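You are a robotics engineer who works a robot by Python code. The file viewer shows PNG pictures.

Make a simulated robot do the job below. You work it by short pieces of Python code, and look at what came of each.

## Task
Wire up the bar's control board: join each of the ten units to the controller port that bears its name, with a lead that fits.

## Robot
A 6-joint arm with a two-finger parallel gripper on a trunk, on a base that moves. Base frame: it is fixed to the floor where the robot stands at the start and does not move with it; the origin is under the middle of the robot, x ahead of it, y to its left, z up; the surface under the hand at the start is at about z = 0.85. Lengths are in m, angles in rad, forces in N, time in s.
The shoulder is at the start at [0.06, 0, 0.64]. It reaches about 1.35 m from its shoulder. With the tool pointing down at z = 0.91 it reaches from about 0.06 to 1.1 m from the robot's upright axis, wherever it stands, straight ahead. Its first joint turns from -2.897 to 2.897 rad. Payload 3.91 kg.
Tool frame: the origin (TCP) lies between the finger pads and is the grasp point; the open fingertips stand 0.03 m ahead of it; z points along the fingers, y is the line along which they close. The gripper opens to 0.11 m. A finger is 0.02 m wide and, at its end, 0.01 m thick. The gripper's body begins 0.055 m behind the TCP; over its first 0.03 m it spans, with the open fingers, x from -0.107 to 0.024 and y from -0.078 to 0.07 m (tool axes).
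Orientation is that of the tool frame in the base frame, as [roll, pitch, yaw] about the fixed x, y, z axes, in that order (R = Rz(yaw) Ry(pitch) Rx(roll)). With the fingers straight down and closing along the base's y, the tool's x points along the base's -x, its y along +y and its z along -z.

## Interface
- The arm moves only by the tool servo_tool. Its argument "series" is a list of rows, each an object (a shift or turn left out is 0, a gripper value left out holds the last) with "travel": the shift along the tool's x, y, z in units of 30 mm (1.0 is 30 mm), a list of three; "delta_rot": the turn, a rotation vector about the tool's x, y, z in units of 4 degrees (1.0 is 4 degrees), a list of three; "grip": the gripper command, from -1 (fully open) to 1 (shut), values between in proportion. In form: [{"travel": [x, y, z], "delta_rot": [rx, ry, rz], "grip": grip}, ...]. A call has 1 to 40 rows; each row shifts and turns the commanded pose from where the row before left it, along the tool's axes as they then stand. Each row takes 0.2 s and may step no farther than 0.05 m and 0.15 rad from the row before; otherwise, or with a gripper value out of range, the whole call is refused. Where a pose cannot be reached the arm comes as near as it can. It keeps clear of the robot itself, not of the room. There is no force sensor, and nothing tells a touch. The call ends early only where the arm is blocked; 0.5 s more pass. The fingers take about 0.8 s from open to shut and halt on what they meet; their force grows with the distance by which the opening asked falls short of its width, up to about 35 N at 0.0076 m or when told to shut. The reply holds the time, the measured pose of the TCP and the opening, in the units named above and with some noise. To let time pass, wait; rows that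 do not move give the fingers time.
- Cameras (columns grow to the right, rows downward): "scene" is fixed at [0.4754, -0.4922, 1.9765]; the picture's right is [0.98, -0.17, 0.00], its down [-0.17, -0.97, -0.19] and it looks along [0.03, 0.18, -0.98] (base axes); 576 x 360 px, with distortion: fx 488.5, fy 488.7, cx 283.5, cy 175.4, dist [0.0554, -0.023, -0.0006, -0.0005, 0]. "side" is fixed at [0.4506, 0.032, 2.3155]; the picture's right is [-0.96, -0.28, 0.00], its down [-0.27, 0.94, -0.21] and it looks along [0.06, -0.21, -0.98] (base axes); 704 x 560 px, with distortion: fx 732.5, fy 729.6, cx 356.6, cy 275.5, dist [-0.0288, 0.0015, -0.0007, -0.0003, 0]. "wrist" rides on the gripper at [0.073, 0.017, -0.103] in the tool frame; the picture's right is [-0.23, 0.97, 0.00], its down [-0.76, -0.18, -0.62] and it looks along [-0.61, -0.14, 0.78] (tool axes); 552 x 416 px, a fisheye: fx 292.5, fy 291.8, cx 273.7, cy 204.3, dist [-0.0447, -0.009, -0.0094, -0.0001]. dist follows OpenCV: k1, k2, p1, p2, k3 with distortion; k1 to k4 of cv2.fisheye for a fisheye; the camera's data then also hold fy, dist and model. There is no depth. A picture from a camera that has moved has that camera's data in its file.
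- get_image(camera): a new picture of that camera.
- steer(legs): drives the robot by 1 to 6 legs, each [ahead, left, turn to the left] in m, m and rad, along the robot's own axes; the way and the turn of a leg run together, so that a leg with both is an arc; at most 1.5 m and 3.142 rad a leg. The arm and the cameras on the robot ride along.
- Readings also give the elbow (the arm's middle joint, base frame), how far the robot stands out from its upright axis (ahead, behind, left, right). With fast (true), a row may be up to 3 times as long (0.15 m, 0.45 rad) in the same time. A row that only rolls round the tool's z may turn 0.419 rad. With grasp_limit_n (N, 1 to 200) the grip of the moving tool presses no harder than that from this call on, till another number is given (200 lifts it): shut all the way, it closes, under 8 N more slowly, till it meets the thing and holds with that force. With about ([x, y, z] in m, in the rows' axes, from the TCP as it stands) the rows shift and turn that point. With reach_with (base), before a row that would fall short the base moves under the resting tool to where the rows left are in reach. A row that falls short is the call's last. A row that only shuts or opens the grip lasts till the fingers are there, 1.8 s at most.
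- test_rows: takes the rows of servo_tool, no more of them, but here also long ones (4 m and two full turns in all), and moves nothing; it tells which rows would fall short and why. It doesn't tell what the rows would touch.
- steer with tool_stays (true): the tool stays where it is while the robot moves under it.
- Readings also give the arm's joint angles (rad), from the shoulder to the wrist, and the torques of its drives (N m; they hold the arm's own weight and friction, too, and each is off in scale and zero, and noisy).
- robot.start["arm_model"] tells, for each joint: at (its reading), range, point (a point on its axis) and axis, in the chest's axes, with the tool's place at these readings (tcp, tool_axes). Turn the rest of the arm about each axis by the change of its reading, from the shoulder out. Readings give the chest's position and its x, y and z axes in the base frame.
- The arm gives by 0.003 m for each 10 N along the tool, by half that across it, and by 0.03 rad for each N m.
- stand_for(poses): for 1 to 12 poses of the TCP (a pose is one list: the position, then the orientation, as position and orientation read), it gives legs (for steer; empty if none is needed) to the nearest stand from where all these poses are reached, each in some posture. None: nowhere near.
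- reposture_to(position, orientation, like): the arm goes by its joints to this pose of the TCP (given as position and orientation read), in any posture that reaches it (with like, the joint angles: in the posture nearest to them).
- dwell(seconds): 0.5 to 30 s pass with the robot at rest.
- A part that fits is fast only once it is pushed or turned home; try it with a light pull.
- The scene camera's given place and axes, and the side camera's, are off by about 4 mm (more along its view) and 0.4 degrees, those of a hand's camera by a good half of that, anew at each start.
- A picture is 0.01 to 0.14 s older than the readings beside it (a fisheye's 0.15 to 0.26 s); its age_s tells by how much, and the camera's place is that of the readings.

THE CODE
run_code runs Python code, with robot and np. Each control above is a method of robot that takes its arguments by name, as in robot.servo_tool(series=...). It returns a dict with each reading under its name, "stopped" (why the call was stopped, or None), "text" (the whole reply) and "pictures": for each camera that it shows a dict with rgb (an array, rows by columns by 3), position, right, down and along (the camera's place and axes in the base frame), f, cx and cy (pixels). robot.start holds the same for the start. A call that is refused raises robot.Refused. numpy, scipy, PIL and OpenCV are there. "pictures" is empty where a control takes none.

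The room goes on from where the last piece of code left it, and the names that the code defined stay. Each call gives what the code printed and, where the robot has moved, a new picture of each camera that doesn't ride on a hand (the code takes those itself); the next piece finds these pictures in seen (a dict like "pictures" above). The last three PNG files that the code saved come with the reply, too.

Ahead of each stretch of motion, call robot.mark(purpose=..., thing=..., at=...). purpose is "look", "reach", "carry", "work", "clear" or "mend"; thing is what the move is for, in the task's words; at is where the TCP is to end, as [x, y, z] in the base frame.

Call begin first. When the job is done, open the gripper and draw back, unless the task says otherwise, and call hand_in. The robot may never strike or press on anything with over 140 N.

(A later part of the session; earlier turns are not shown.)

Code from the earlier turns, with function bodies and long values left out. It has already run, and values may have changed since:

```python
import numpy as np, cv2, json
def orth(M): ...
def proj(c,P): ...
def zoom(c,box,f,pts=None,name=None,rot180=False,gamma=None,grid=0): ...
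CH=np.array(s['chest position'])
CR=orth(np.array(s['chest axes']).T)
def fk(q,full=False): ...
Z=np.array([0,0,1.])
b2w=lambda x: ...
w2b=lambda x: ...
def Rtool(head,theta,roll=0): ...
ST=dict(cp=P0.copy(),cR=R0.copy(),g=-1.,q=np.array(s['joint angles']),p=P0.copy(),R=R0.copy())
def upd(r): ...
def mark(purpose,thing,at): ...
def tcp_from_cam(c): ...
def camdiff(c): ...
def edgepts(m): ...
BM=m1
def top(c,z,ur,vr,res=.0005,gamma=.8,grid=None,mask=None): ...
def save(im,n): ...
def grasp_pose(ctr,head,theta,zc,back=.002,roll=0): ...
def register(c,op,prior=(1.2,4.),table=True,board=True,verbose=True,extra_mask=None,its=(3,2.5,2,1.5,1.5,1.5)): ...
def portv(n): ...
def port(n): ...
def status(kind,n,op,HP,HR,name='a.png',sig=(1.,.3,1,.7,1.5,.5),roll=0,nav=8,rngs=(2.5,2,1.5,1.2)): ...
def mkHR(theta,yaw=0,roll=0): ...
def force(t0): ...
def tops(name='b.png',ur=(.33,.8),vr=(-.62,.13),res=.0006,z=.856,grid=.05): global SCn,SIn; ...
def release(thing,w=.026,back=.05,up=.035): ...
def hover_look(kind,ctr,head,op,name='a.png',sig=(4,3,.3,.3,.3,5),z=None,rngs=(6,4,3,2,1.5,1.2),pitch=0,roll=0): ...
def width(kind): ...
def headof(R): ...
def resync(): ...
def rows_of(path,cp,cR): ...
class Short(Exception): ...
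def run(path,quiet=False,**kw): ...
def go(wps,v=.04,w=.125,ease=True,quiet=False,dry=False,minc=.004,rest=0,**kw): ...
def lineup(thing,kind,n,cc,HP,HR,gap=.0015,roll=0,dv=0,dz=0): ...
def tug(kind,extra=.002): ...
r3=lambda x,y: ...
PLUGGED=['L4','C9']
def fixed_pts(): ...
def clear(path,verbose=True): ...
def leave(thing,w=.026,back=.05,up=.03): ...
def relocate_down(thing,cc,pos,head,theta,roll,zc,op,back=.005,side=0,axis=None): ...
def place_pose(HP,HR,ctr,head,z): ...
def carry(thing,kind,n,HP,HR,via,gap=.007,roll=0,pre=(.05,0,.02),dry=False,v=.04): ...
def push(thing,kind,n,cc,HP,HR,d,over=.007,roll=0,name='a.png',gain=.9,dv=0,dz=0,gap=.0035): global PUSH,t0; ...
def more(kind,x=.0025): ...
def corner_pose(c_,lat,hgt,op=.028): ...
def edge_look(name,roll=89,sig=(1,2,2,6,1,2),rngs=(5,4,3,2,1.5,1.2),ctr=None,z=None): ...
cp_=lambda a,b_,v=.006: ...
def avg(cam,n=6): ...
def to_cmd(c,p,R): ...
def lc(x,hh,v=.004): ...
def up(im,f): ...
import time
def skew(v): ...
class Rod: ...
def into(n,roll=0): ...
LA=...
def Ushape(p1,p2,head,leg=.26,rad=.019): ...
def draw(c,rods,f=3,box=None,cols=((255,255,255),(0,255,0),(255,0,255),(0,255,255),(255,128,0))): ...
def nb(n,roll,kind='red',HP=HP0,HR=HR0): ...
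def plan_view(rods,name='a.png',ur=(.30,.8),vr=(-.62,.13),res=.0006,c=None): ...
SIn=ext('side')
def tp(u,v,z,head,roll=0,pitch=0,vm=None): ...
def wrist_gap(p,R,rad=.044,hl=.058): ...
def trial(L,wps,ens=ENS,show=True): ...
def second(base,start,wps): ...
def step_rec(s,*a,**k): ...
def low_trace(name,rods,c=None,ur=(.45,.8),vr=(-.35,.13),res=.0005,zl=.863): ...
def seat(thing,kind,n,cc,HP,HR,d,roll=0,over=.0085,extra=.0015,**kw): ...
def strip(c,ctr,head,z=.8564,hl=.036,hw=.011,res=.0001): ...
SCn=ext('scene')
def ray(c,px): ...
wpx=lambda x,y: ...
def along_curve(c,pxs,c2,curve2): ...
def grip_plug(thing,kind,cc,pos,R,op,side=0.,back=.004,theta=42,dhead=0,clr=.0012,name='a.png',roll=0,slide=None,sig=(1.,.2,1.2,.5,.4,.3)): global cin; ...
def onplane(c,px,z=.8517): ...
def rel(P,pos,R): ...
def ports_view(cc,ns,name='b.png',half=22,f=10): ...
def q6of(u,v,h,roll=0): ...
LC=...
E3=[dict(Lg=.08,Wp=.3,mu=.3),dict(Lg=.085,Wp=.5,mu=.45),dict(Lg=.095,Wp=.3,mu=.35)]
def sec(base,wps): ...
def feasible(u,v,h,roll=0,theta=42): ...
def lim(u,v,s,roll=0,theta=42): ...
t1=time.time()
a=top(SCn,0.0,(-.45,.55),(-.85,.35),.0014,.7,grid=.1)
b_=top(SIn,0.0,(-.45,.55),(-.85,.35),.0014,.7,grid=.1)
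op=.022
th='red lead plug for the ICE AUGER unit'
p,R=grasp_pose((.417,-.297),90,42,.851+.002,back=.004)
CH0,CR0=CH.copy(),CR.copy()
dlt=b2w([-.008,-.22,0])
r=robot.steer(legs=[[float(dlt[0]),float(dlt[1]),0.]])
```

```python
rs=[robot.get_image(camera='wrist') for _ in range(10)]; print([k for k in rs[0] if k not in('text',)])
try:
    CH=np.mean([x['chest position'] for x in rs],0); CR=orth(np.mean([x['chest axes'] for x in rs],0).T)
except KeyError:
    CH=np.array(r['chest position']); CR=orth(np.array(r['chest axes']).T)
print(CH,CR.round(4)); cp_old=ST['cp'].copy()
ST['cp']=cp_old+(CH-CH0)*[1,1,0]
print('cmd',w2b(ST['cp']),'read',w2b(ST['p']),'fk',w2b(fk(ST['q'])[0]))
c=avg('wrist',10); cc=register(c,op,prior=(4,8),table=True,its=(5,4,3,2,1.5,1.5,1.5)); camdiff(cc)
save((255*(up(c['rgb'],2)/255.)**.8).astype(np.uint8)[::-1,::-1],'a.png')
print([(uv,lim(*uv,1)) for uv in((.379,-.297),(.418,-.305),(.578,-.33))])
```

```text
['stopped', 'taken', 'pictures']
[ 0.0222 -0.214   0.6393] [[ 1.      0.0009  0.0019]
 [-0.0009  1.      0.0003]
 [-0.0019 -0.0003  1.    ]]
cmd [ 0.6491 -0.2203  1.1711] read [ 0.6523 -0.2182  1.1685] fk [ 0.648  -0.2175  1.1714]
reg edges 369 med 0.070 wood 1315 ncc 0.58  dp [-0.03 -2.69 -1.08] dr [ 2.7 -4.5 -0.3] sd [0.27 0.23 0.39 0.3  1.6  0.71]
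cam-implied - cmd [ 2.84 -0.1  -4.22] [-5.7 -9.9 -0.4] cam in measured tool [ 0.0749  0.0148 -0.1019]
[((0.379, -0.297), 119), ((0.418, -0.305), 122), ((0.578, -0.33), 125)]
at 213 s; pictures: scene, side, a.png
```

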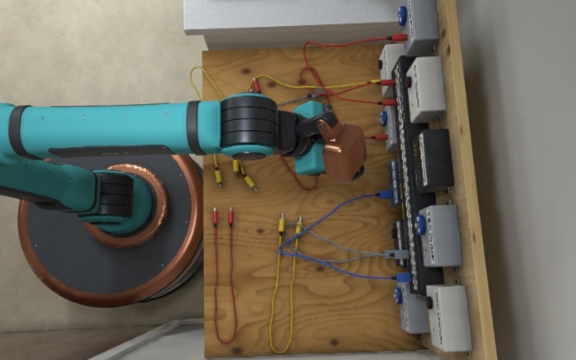

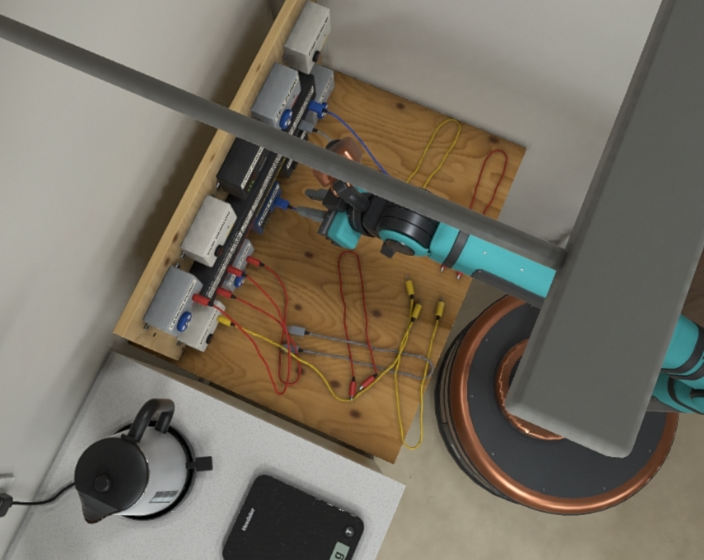

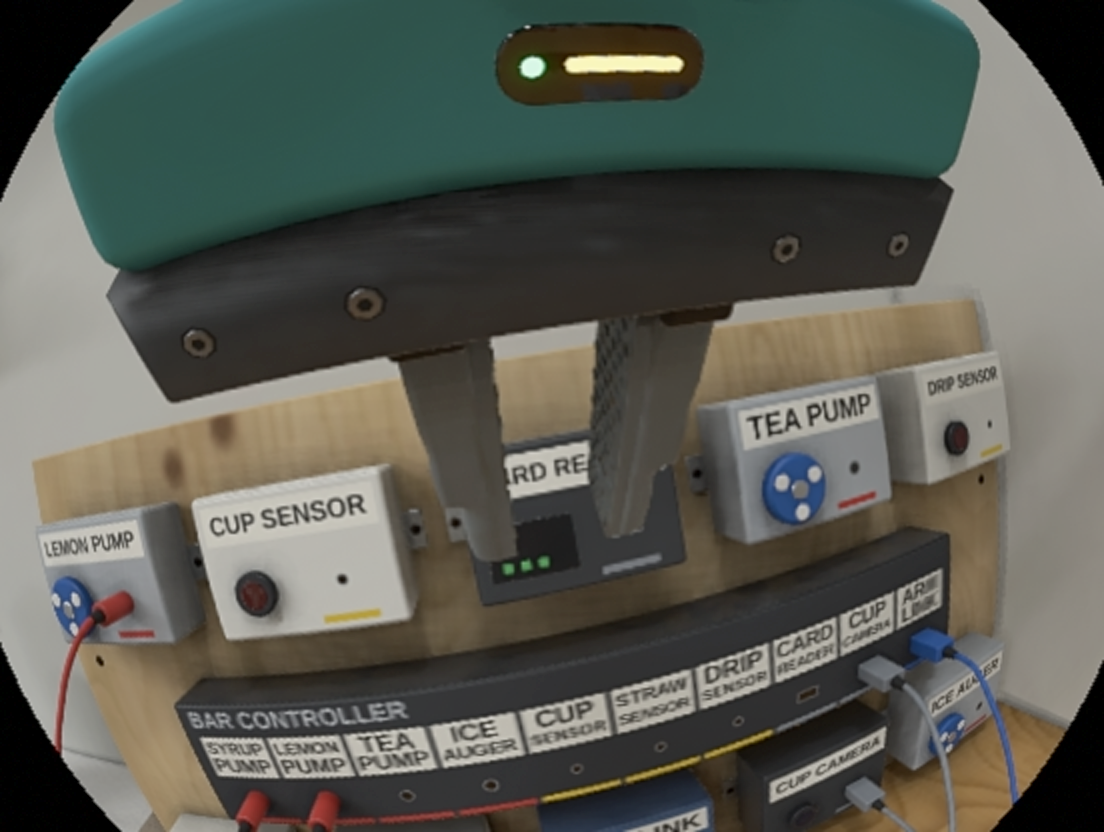

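```python
EG=[dict(Lg=.085,Wp=.3,mu=.4,gj=.1),dict(Lg=.085,Wp=.5,mu=.5,gj=.25),dict(Lg=.08,Wp=.8,mu=.35,gj=.8)]
t1=time.time()
_=trial(LA,[(.683,-.191,.915,-85),(.635,-.125,1.045,-30)]+into('C1'),EG)
_=trial(LC,[(.425,-.30,.90,85),(.52,-.42,.98,30),(.62,-.52,.96,0,-20)]+into('L5',-20),EG)
_=trial(LC,[(.425,-.30,.90,85),(.52,-.42,1.06,30),(.64,-.52,1.02,0,-20)]+into('L5',-20),EG+E3[:1])
print(time.time()-t1)
```

```text
0.735 -0.192 z0.856 h-83 ; 0.733 -0.192 z0.855 h-90 ; 0.733 -0.191 z0.855 h-88  tips [[0.63, 0.07, 0.85], [0.62, 0.06, 0.85], [0.62, 0.06, 0.85]]
0.382 -0.300 z0.856 h104 ; 0.382 -0.298 z0.855 h94 ; 0.380 -0.298 z0.855 h94  tips [[0.49, -0.56, 0.85], [0.49, -0.56, 0.85], [0.49, -0.56, 0.85]]
0.393 -0.297 z0.856 h90 ; 0.382 -0.297 z0.855 h94 ; 0.380 -0.297 z0.855 h94 ; 0.377 -0.299 z0.856 h108  tips [[0.49, -0.55, 0.87], [0.49, -0.56, 0.85], [0.49, -0.56, 0.85], [0.49, -0.56, 0.85]]
24.212011575698853
at 213 s; pictures: none, as the robot has not moved
```

```python
p,R=grasp_pose((.417,-.297),90,42,.851+.038,back=.004)
mark('reach',th,p-Z*.036); go([(b2w([.49,-.285,1.02]),Rtool(58,42),None),(p,R,None,.03)],rest=2,v=.045)
cc,pos,R=hover_look('red',(.417,-.297),90,op,sig=(3,3,.3,.3,.3,4))
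```

```text
rows 17 max dq 0.26 min|q6| 0.72 bad 0 q end [ 0.75 -0.19  0.    2.18  0.66  1.7  -2.29]
clear wall 0.069 table 0.067 face 0.129 counter 0.298 plugs/knobs 0.173
t 216.6 tcp(b) [ 0.4208 -0.3162  0.9124] err mm [ 3.8  0.4 -4.1] rot mrad [-8.7 -9.2 -2.4] open 0.0215
reg wood 7998 ncc 0.47  dp [ 1.32 -1.92 -0.84] dr [2.5 0.6 3.5] sd [0.31 0.28 0.2  0.74 0.71 1.38]
cam-implied - cmd [ 4.06  0.07 -3.15] [-4.1 -9.1  1.4] cam in measured tool [ 0.073   0.0162 -0.1036]
plug fit n 54 med px 0.14 d [-0.9   0.4  -0.39 -0.   -0.19 -1.5 ] sd [0.53 0.06 0.23 0.3  0.21 0.19]
uvz [ 0.4166 -0.2979  0.8558] head 88.5 pitch 0.2 roll -0.0
at 217 s; pictures: scene, side, a.png
```

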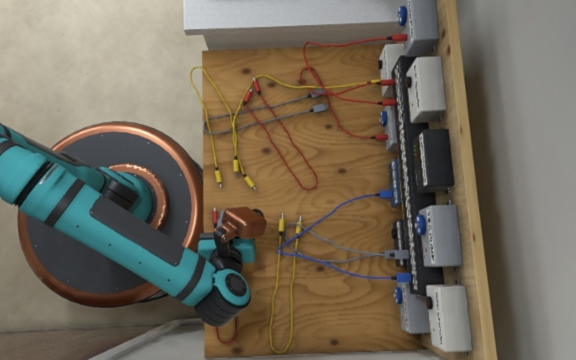

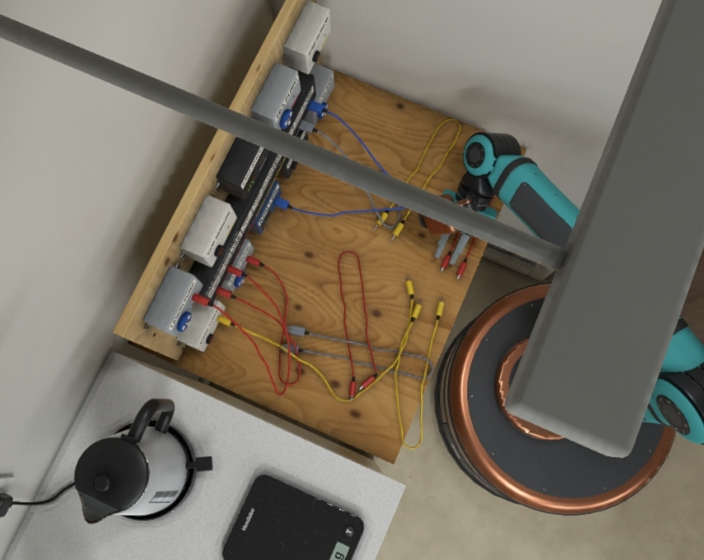

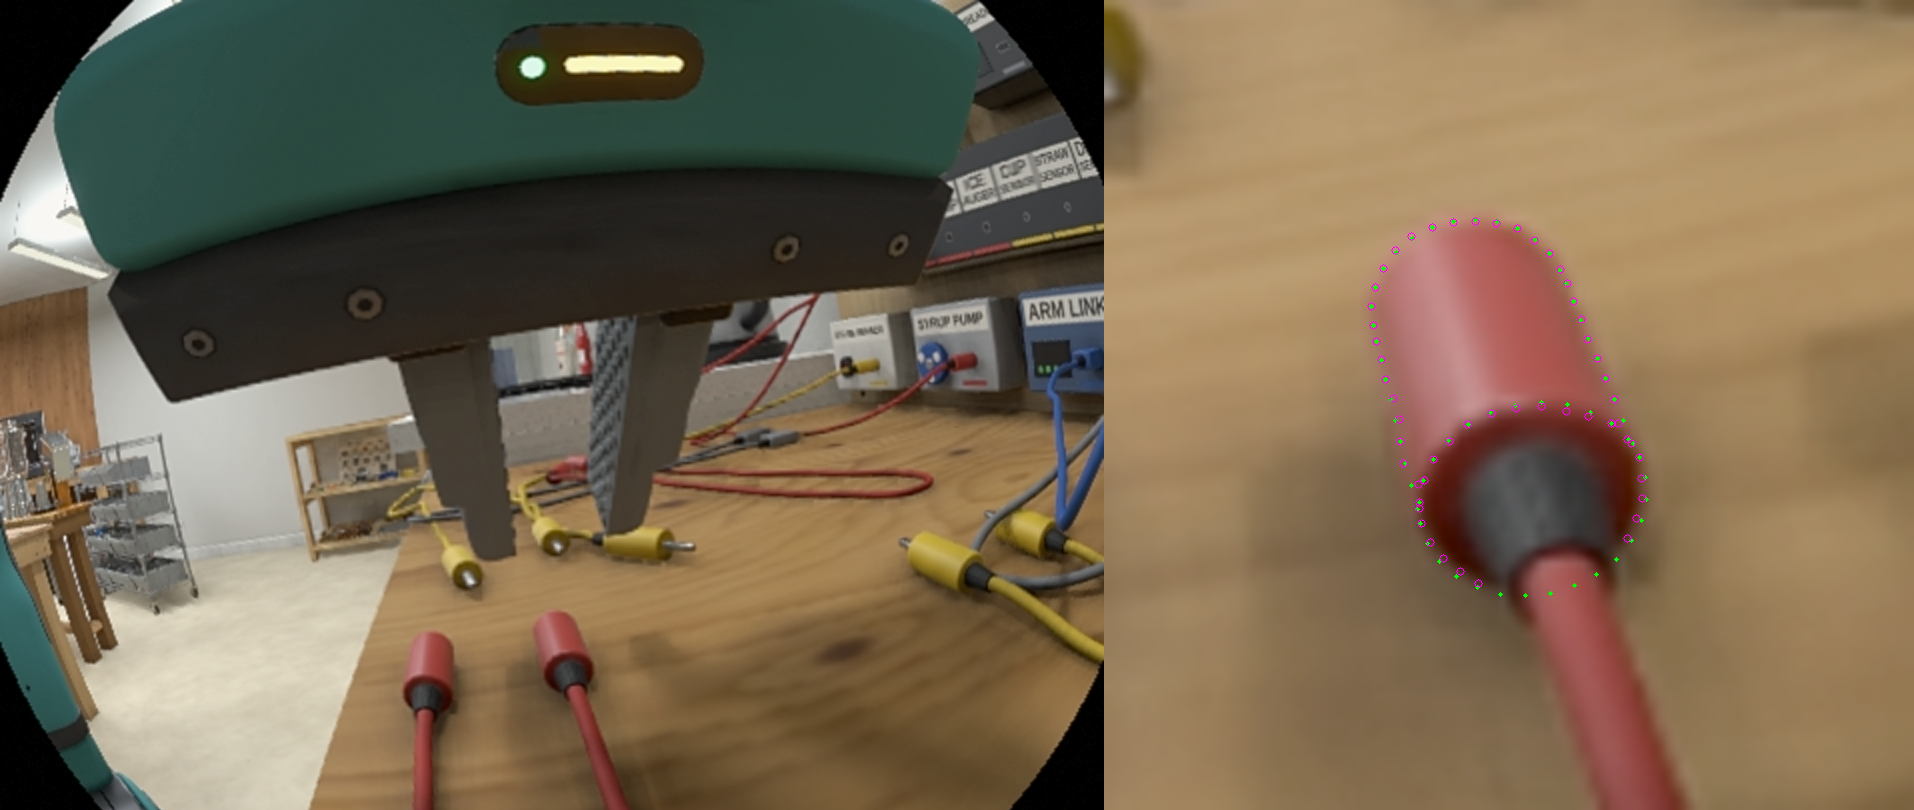

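```python
HP0,HR0=grip_plug(th,'red',cc,pos,R,op,back=.0035,dhead=.5,clr=.0018)
ST['cp']=ST['cp']+b2w([.0025,0,-.002]); BIAS=np.array([.0,0,-.001])
via=[tp(.425,-.30,.905,83),tp(.51,-.41,1.03,32,-8),tp(.62,-.515,.985,0,-17)]
carry(th,'red','L5',HP0,HR0,via,gap=.006,roll=-17,pre=(.045,0,.02),v=.04,dry=True)
```

```text
opening 0.0116 t 218.6 None
plug fit n 24 med px 0.16 d [ 0.24 -0.05  2.3   0.   -0.28 -0.14] sd [0.81 0.1  0.18 0.5  0.26 0.24]
in hand: ctr [ 3.04 -0.05 28.76]  theta 42.38 yaw -0.14
expected [ 4.9  0.  30.1]
rows 23 max dq 0.14 min|q6| 0.34 bad 0 q end [ 0.61  0.06  0.    1.93  0.52  0.34 -1.03]
clear wall 0.031 table 0.033 face 0.036 counter 0.442 plugs/knobs 0.051
every row is in reach
at 219 s; pictures: scene, side, a.png
```

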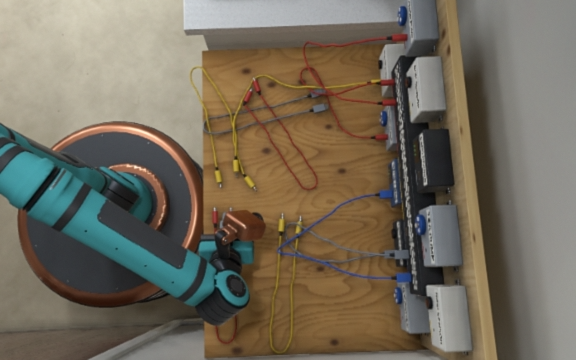

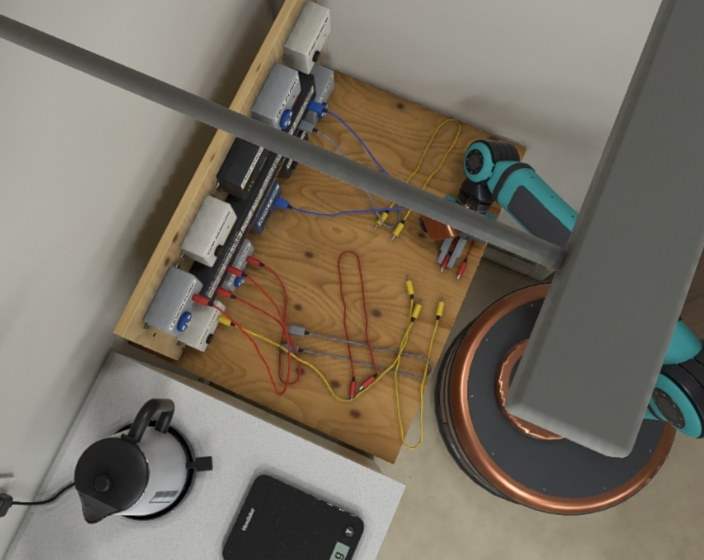

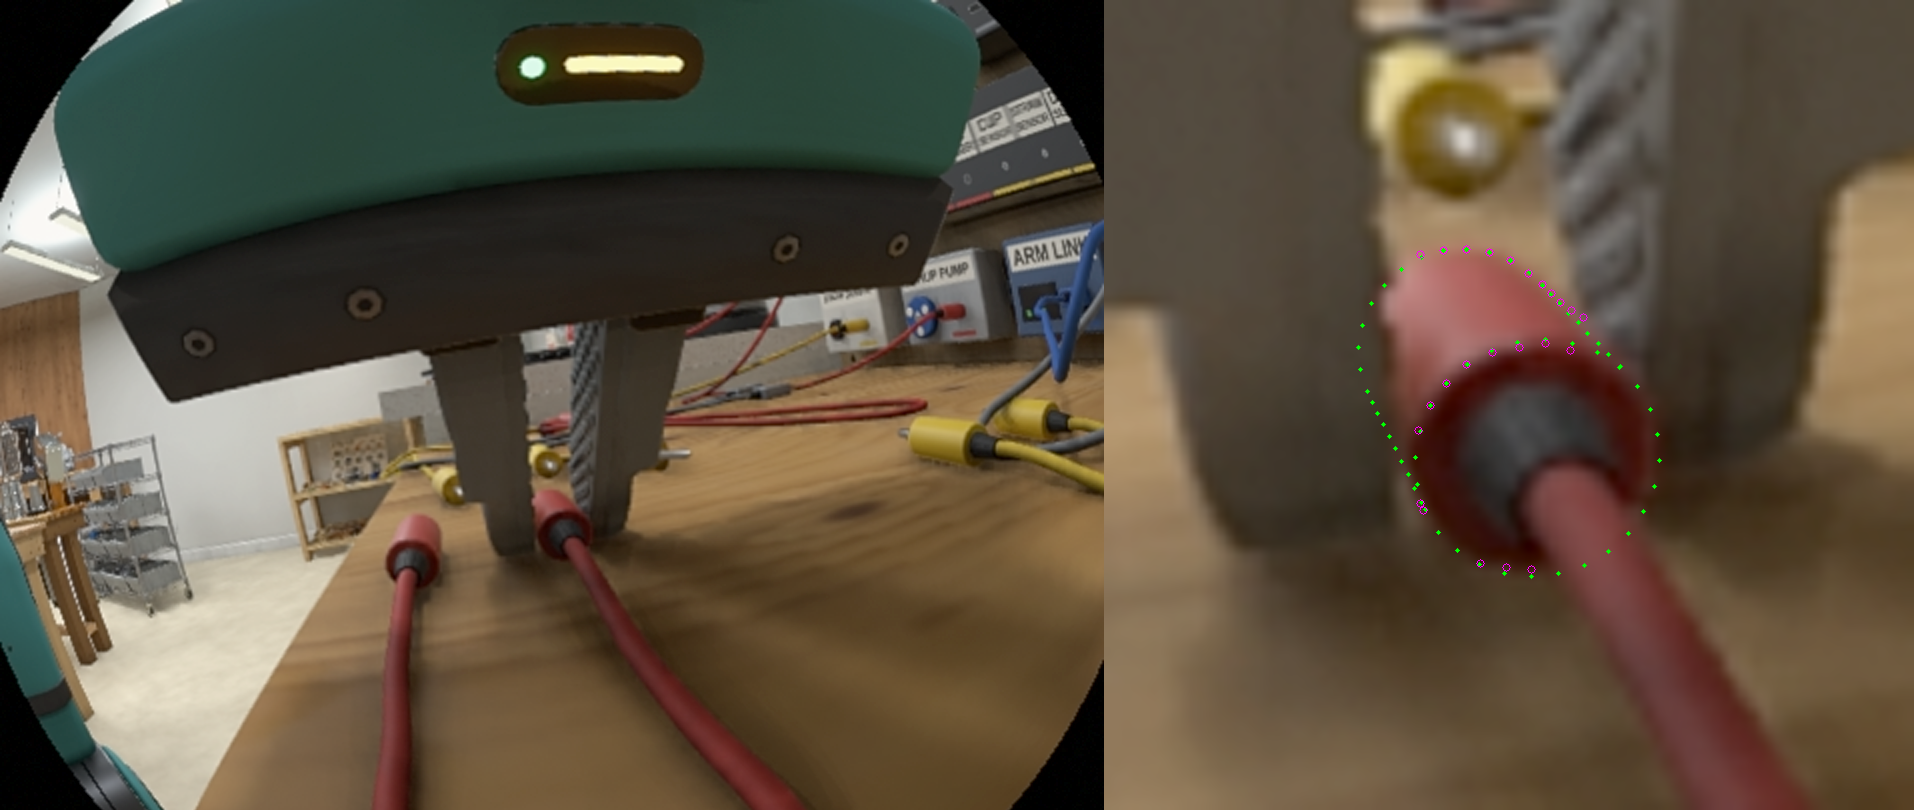

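```python
carry(th,'red','L5',HP0,HR0,via,gap=.006,roll=-17,pre=(.045,0,.02),v=.04)
SG=(.5,.2,.7,.4,.3,.3)
cc,HP,HR,d=status('red','L5',width('red'),HP0,HR0,sig=SG); tops('b.png',ur=(.33,.8),vr=(-.62,-.2),res=.0006)
```

```text
rows 23 max dq 0.14 min|q6| 0.34 bad 0 q end [ 0.61  0.06  0.    1.93  0.52  0.34 -1.03]
clear wall 0.031 table 0.033 face 0.036 counter 0.442 plugs/knobs 0.051
t 223.3 tcp(b) [ 0.7342 -0.522   0.9198] err mm [0.9 0.2 2.1] rot mrad [-2.8 -7.5  0.2] open 0.0116
reg edges 69 med 0.075  dp [-0.83 -0.18 -0.09] dr [ 2.8 -0.4  0.9] sd [0.47 0.57 0.52 0.92 2.94 3.29]
plug fit n 19 med px 0.24 d [ 0.38  0.12 -0.11 -0.    0.36  0.27] sd [0.46 0.1  0.14 0.4  0.25 0.26]
in hand: ctr [ 2.86  0.06 29.11]  theta 42.02 yaw 0.13
tip - port mm [-5.84  1.07  2.35] | uvz [ 0.7527 -0.5276  0.8983] head 0.2 pitch 0.1 roll -17.1
cam-implied - cmd [-0.43  0.91  1.23] [-1.9 -9.6  1.4] cam in measured tool [ 0.0745  0.0177 -0.1034]
at 225 s; pictures: scene, side, a.png, b.png
```

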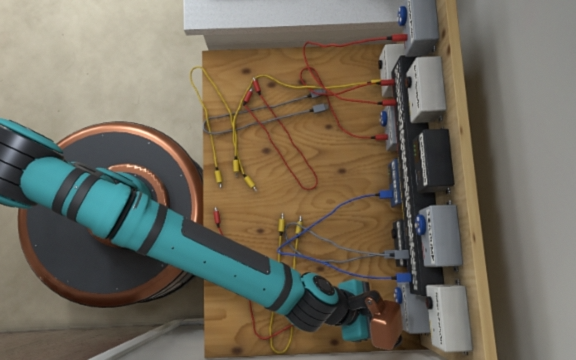

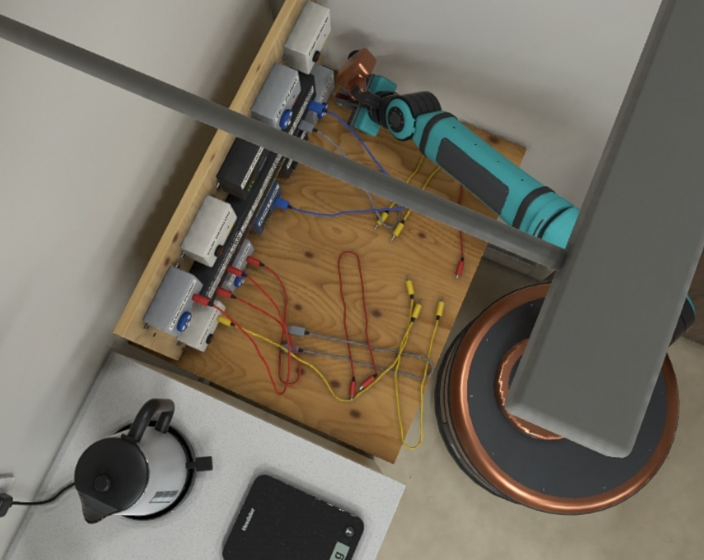

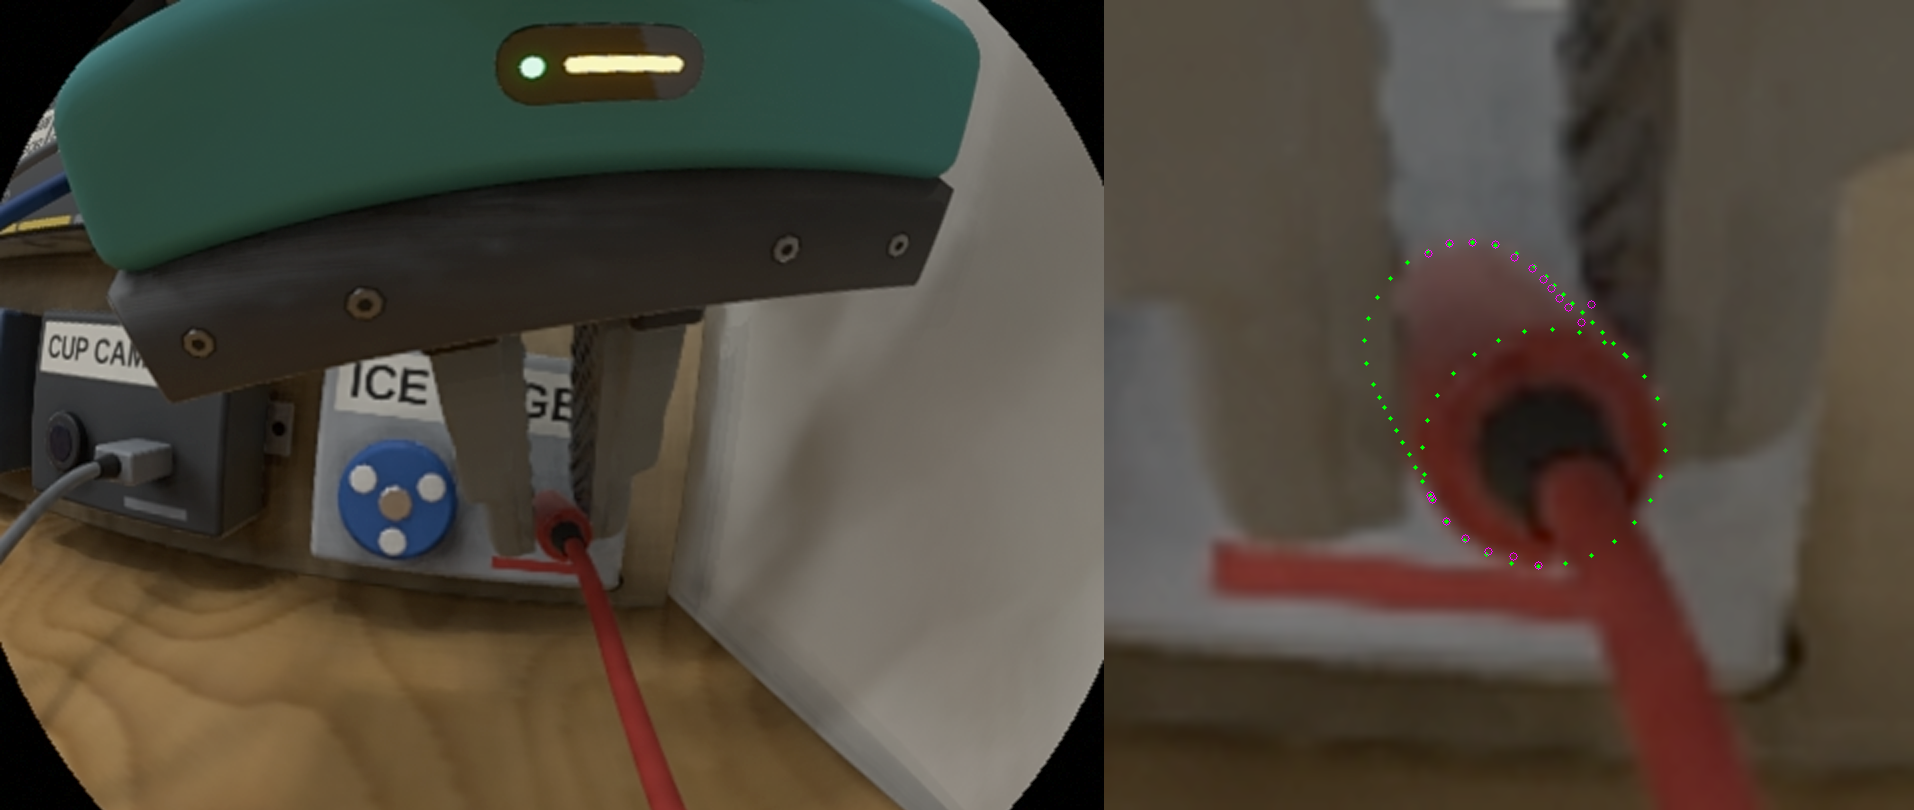

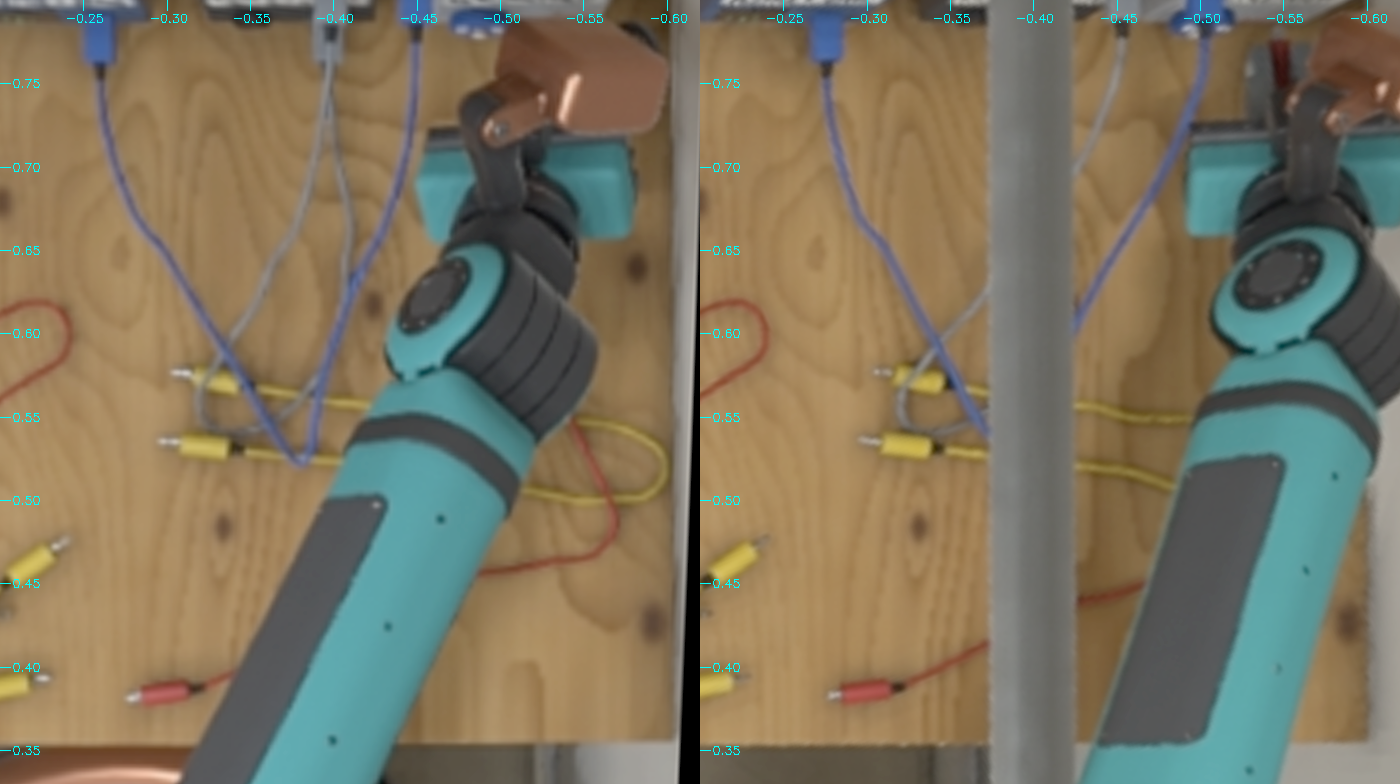

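```python
def overlay(cc,box=(150,100,420,260),f=5,name='a.png'):
    im=zoom(cc,box,f,gamma=.7); Pw=b2w(edgepts(BM)[0])
    for q in proj(cc,Pw):
        if box[0]<q[0]<box[2] and box[1]<q[1]<box[3]: cv2.circle(im,(int((q[0]-box[0]+.5)*f),int((q[1]-box[1]+.5)*f)),2,(0,255,0),-1)
    save(im[::-1,::-1],name)
c=avg('wrist',16)
for tb,pr in((False,(1.5,5)),(True,(1.5,5)),(False,(3,10))):
    c_=register(c,width('red'),prior=pr,table=tb); pt,Rt=tcp_from_cam(c_); print((w2b(pt+Rt@HP+(Rt@HR)[:,0]*.0235)-port('L5'))*1e3)
overlay(cc,(200,100,545,270),4)
```

```text
reg edges 68 med 0.076  dp [-0.86 -0.18 -0.09] dr [ 2.7 -0.4  0.8] sd [0.48 0.57 0.52 0.93 2.95 3.3 ]
[-5.8645  1.0415  2.3432]
reg edges 68 med 0.074 wood 4617 ncc 0.48  dp [ 0.07 -1.15  0.58] dr [1.8 2.7 6.9] sd [0.33 0.41 0.42 0.88 2.41 2.3 ]
[-4.8708  1.0675  2.5279]
reg edges 68 med 0.075  dp [-0.96 -0.09 -0.18] dr [ 2.8 -0.9  0.2] sd [0.71 0.89 0.73 1.09 4.19 5.1 ]
[-5.9648  1.0316  2.336 ]
at 225 s; pictures: a.png
```

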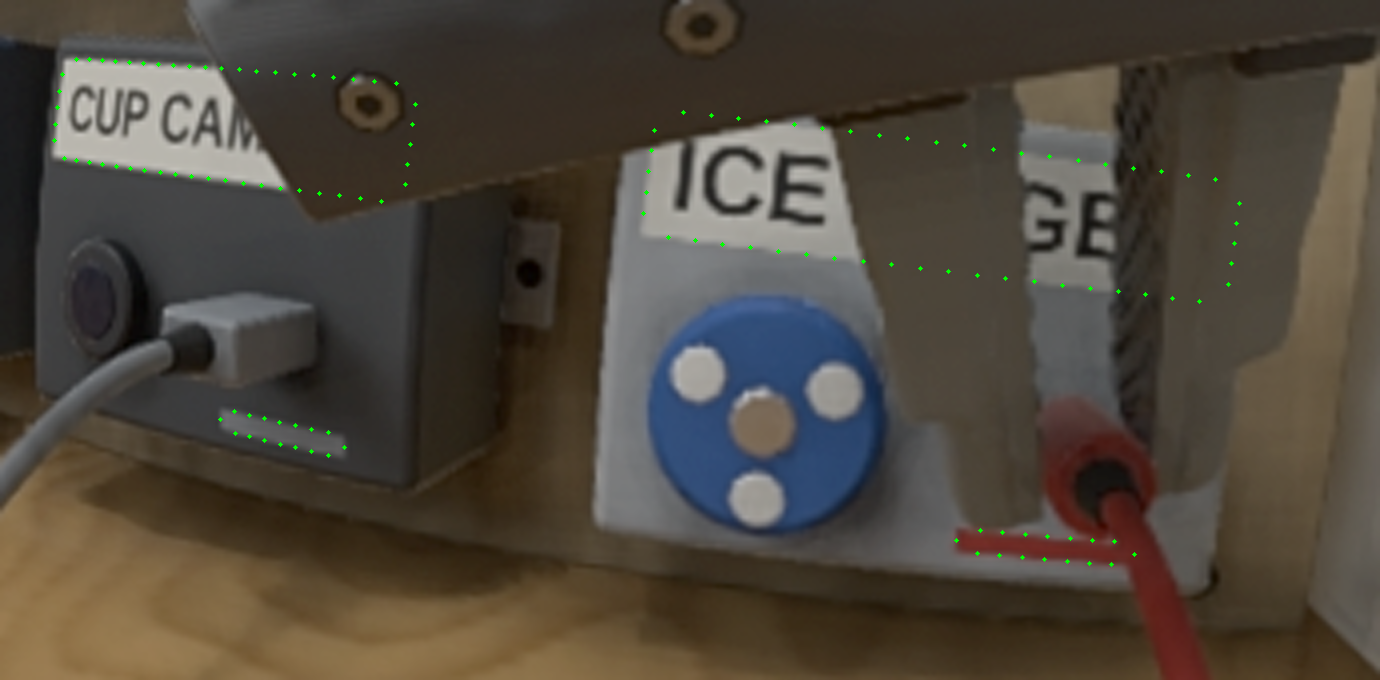

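```python
ok=seat(th,'red','L5',cc,HP,HR,d,roll=-17,over=.0095,gap=.003); print(ok)
```

```text
reg edges 73 med 0.055  dp [-0.61 -0.55 -0.2 ] dr [ 1.3 -2.3  0.9] sd [0.43 0.51 0.42 0.86 2.65 3.23]
plug fit n 18 med px 0.15 d [-0.18 -0.07  0.1   0.   -0.38 -0.26] sd [0.38 0.1  0.13 0.4  0.33 0.25]
in hand: ctr [ 2.9  -0.01 28.91]  theta 42.40 yaw -0.13
tip - port mm [11.87 -0.41 -0.31] | uvz [ 0.7704 -0.529   0.896 ] head -0.1 pitch -0.7 roll -17.1
cam-implied - cmd [-6.97  0.46  1.24] [-2.8 10.1  2.7] cam in measured tool [ 0.0746  0.0172 -0.1032]
body front to face mm -2.4  lag mm 6.5 force [17.6 -5.4  4.2]
light pull: hand came back 0.3 mm force [-1.6 -0.5  2.6]
True
at 230 s; pictures: scene, side, a.png
```

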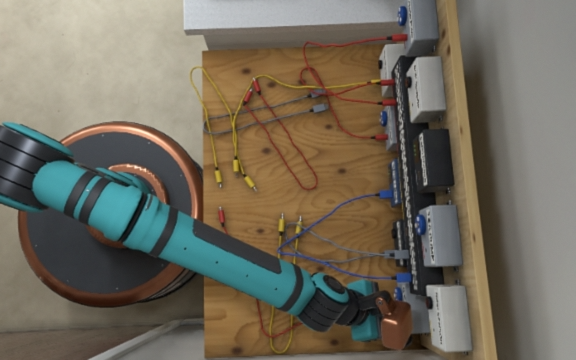

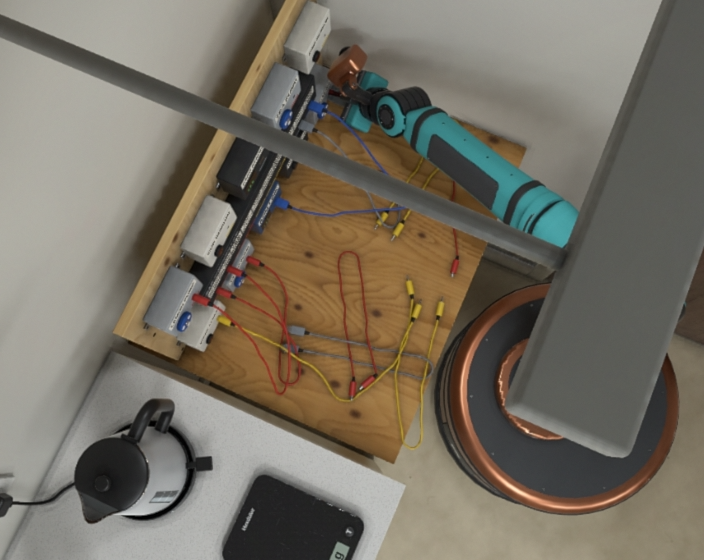

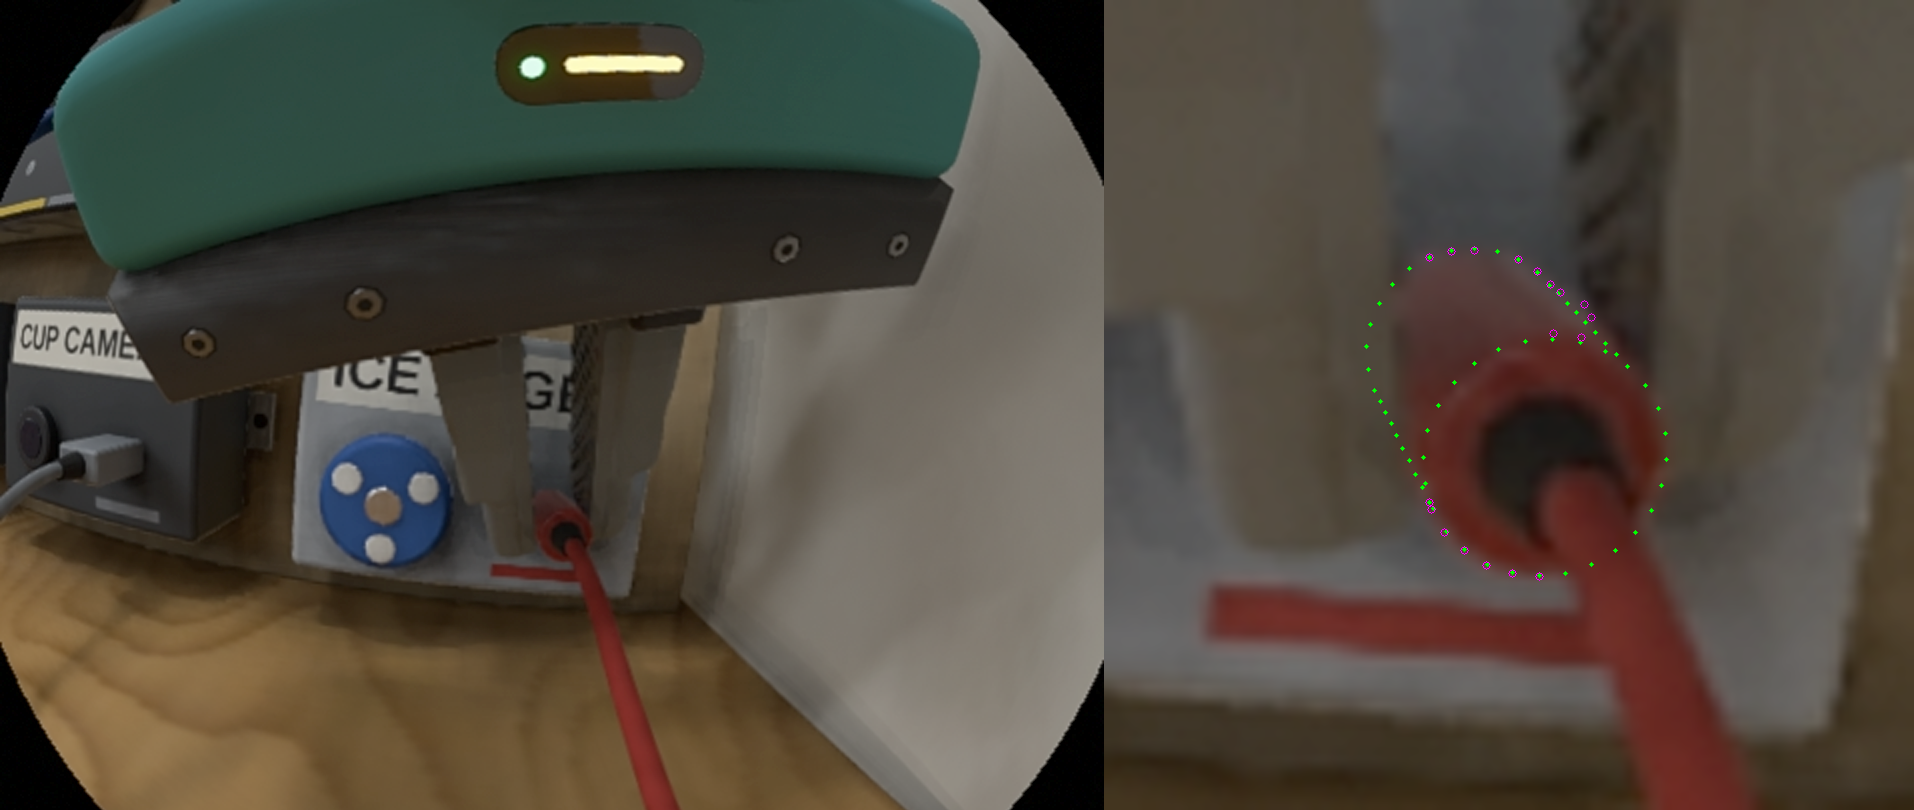

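```python
PLUGGED.append('L5')
op=.021; th='yellow lead plug for the DRIP SENSOR unit'
p,R=grasp_pose((.5345,-.308),85,42,.851+.04,back=.002)
leave('red lead plug in the ICE AUGER unit',op)
wp=[(b2w([.62,-.49,1.01]),Rtool(5,42,-12),None),(b2w([.55,-.37,1.0]),Rtool(52,42,-3),None),(p+Z*.02,R,None),(p,R,None,.025)]
mark('reach',th,p-Z*.038); go(wp,rest=2,v=.04)
cc,pos,R=hover_look('yellow',(.533,-.322),84,op,sig=(3,3,.3,.3,.3,4))
print([rel(onplane(cc,q,.853),pos,R)[:2].tolist() for q in[(640,690)]])
```

```text
opening 0.0208 t 230.9 None
rows 19 max dq 0.12 min|q6| 0.41 bad 0 q end [ 0.66 -0.04  0.    2.03  0.74  1.59 -2.16]
clear wall 0.031 table 0.069 face 0.070 counter 0.453 plugs/knobs 0.069
t 236.0 tcp(b) [ 0.534  -0.3262  0.9172] err mm [ 1.  -0.7 -1.3] rot mrad [-6.2 -5.3 -3.4] open 0.0208
reg wood 9555 ncc 0.65  dp [ 0.57 -0.51  0.39] dr [ 3.8  1.2 -1.9] sd [0.28 0.22 0.18 0.56 0.63 1.03]
cam-implied - cmd [ 1.39 -0.67 -1.38] [-1.3 -5.  -2.8] cam in measured tool [ 0.0734  0.0165 -0.1026]
plug fit n 37 med px 0.13 d [ 0.46  0.22 -0.12  0.    0.   -0.35] sd [0.51 0.06 0.26 0.3  0.22 0.24]
uvz [ 0.5328 -0.3215  0.8561] head 83.7 pitch -0.0 roll 0.0
[[-5.6, -13.0]]
at 236 s; pictures: scene, side, a.png
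```

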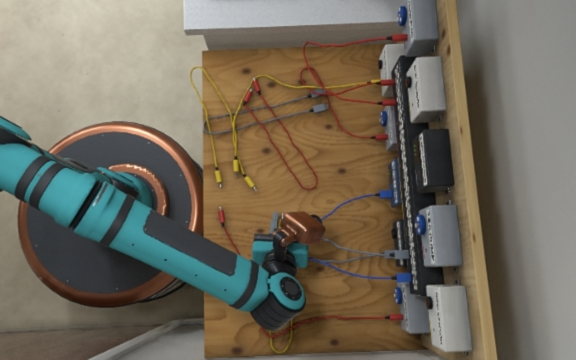

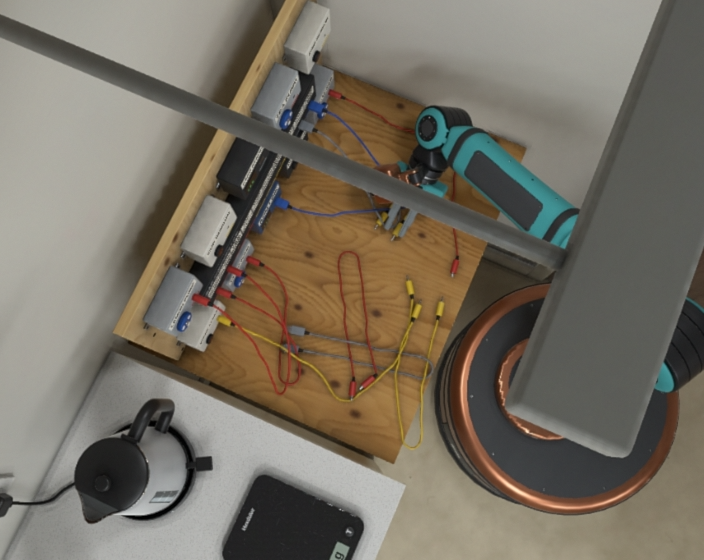

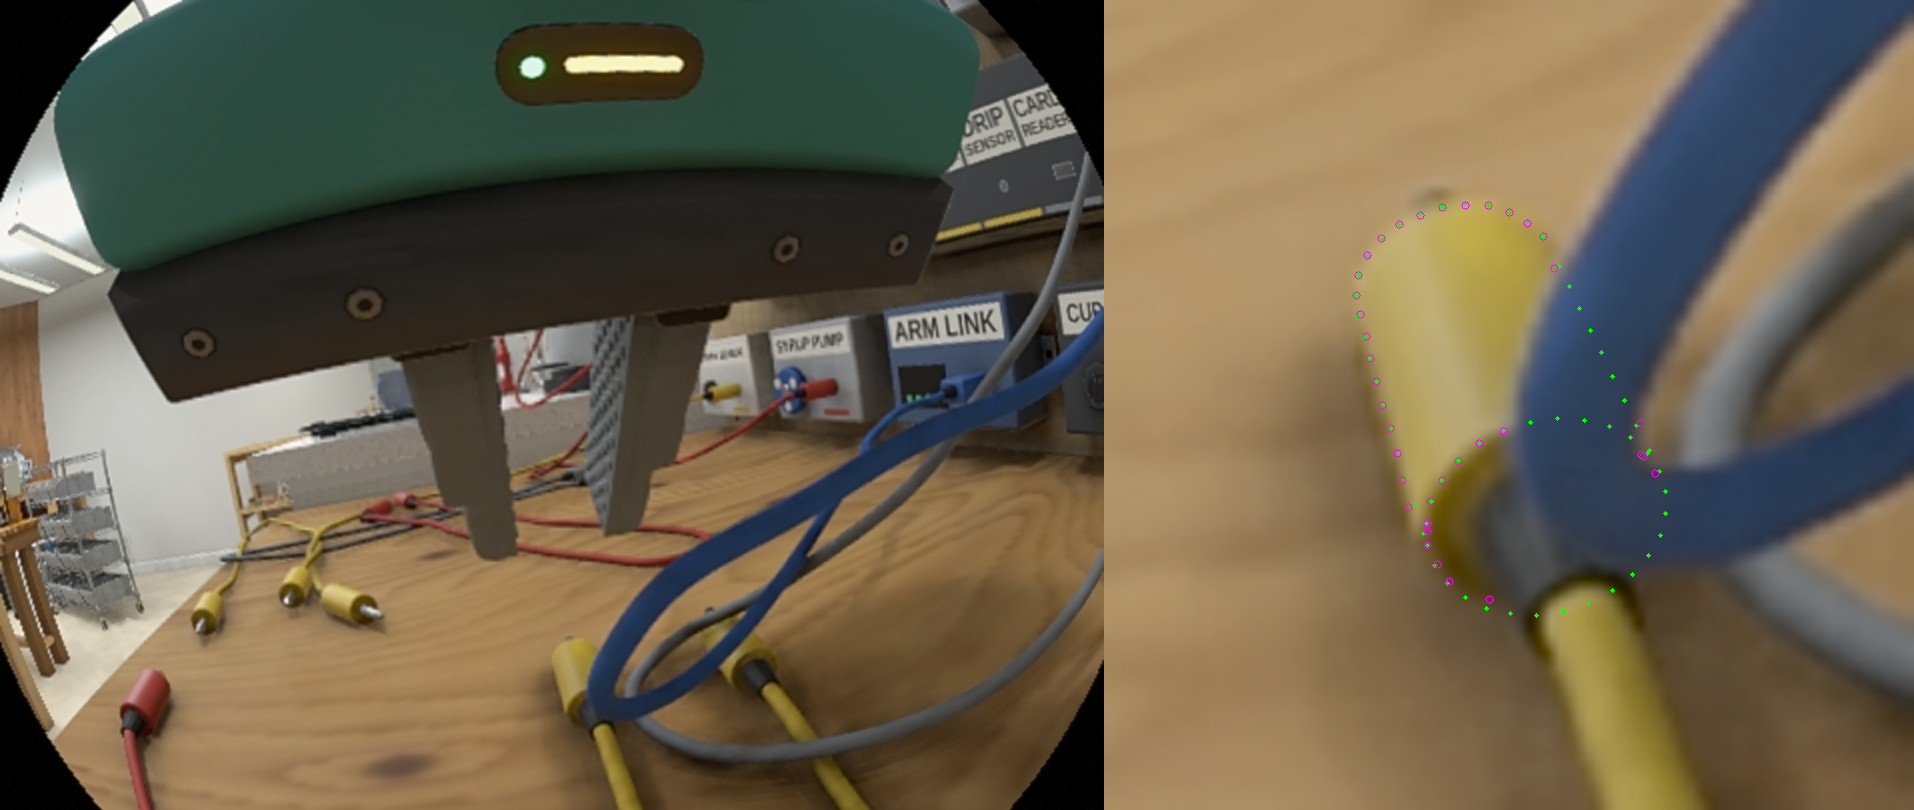

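```python
HP0,HR0=grip_plug(th,'yellow',cc,pos,R,op,side=.002,back=.002,dhead=.5,clr=.0022,slide=[(.014,0,.016),(.012,0,.002)])
```

```text
opening 0.0113 t 238.8 None
plug fit n 23 med px 0.27 d [ 0.12 -0.11  1.04 -0.   -0.22  0.2 ] sd [0.76 0.11 0.2  0.5  0.3  0.26]
in hand: ctr [ 5.37 -0.11 28.66]  theta 42.32 yaw 0.20
expected [ 6.2  0.  29.3]
at 239 s; pictures: scene, side, a.png
```

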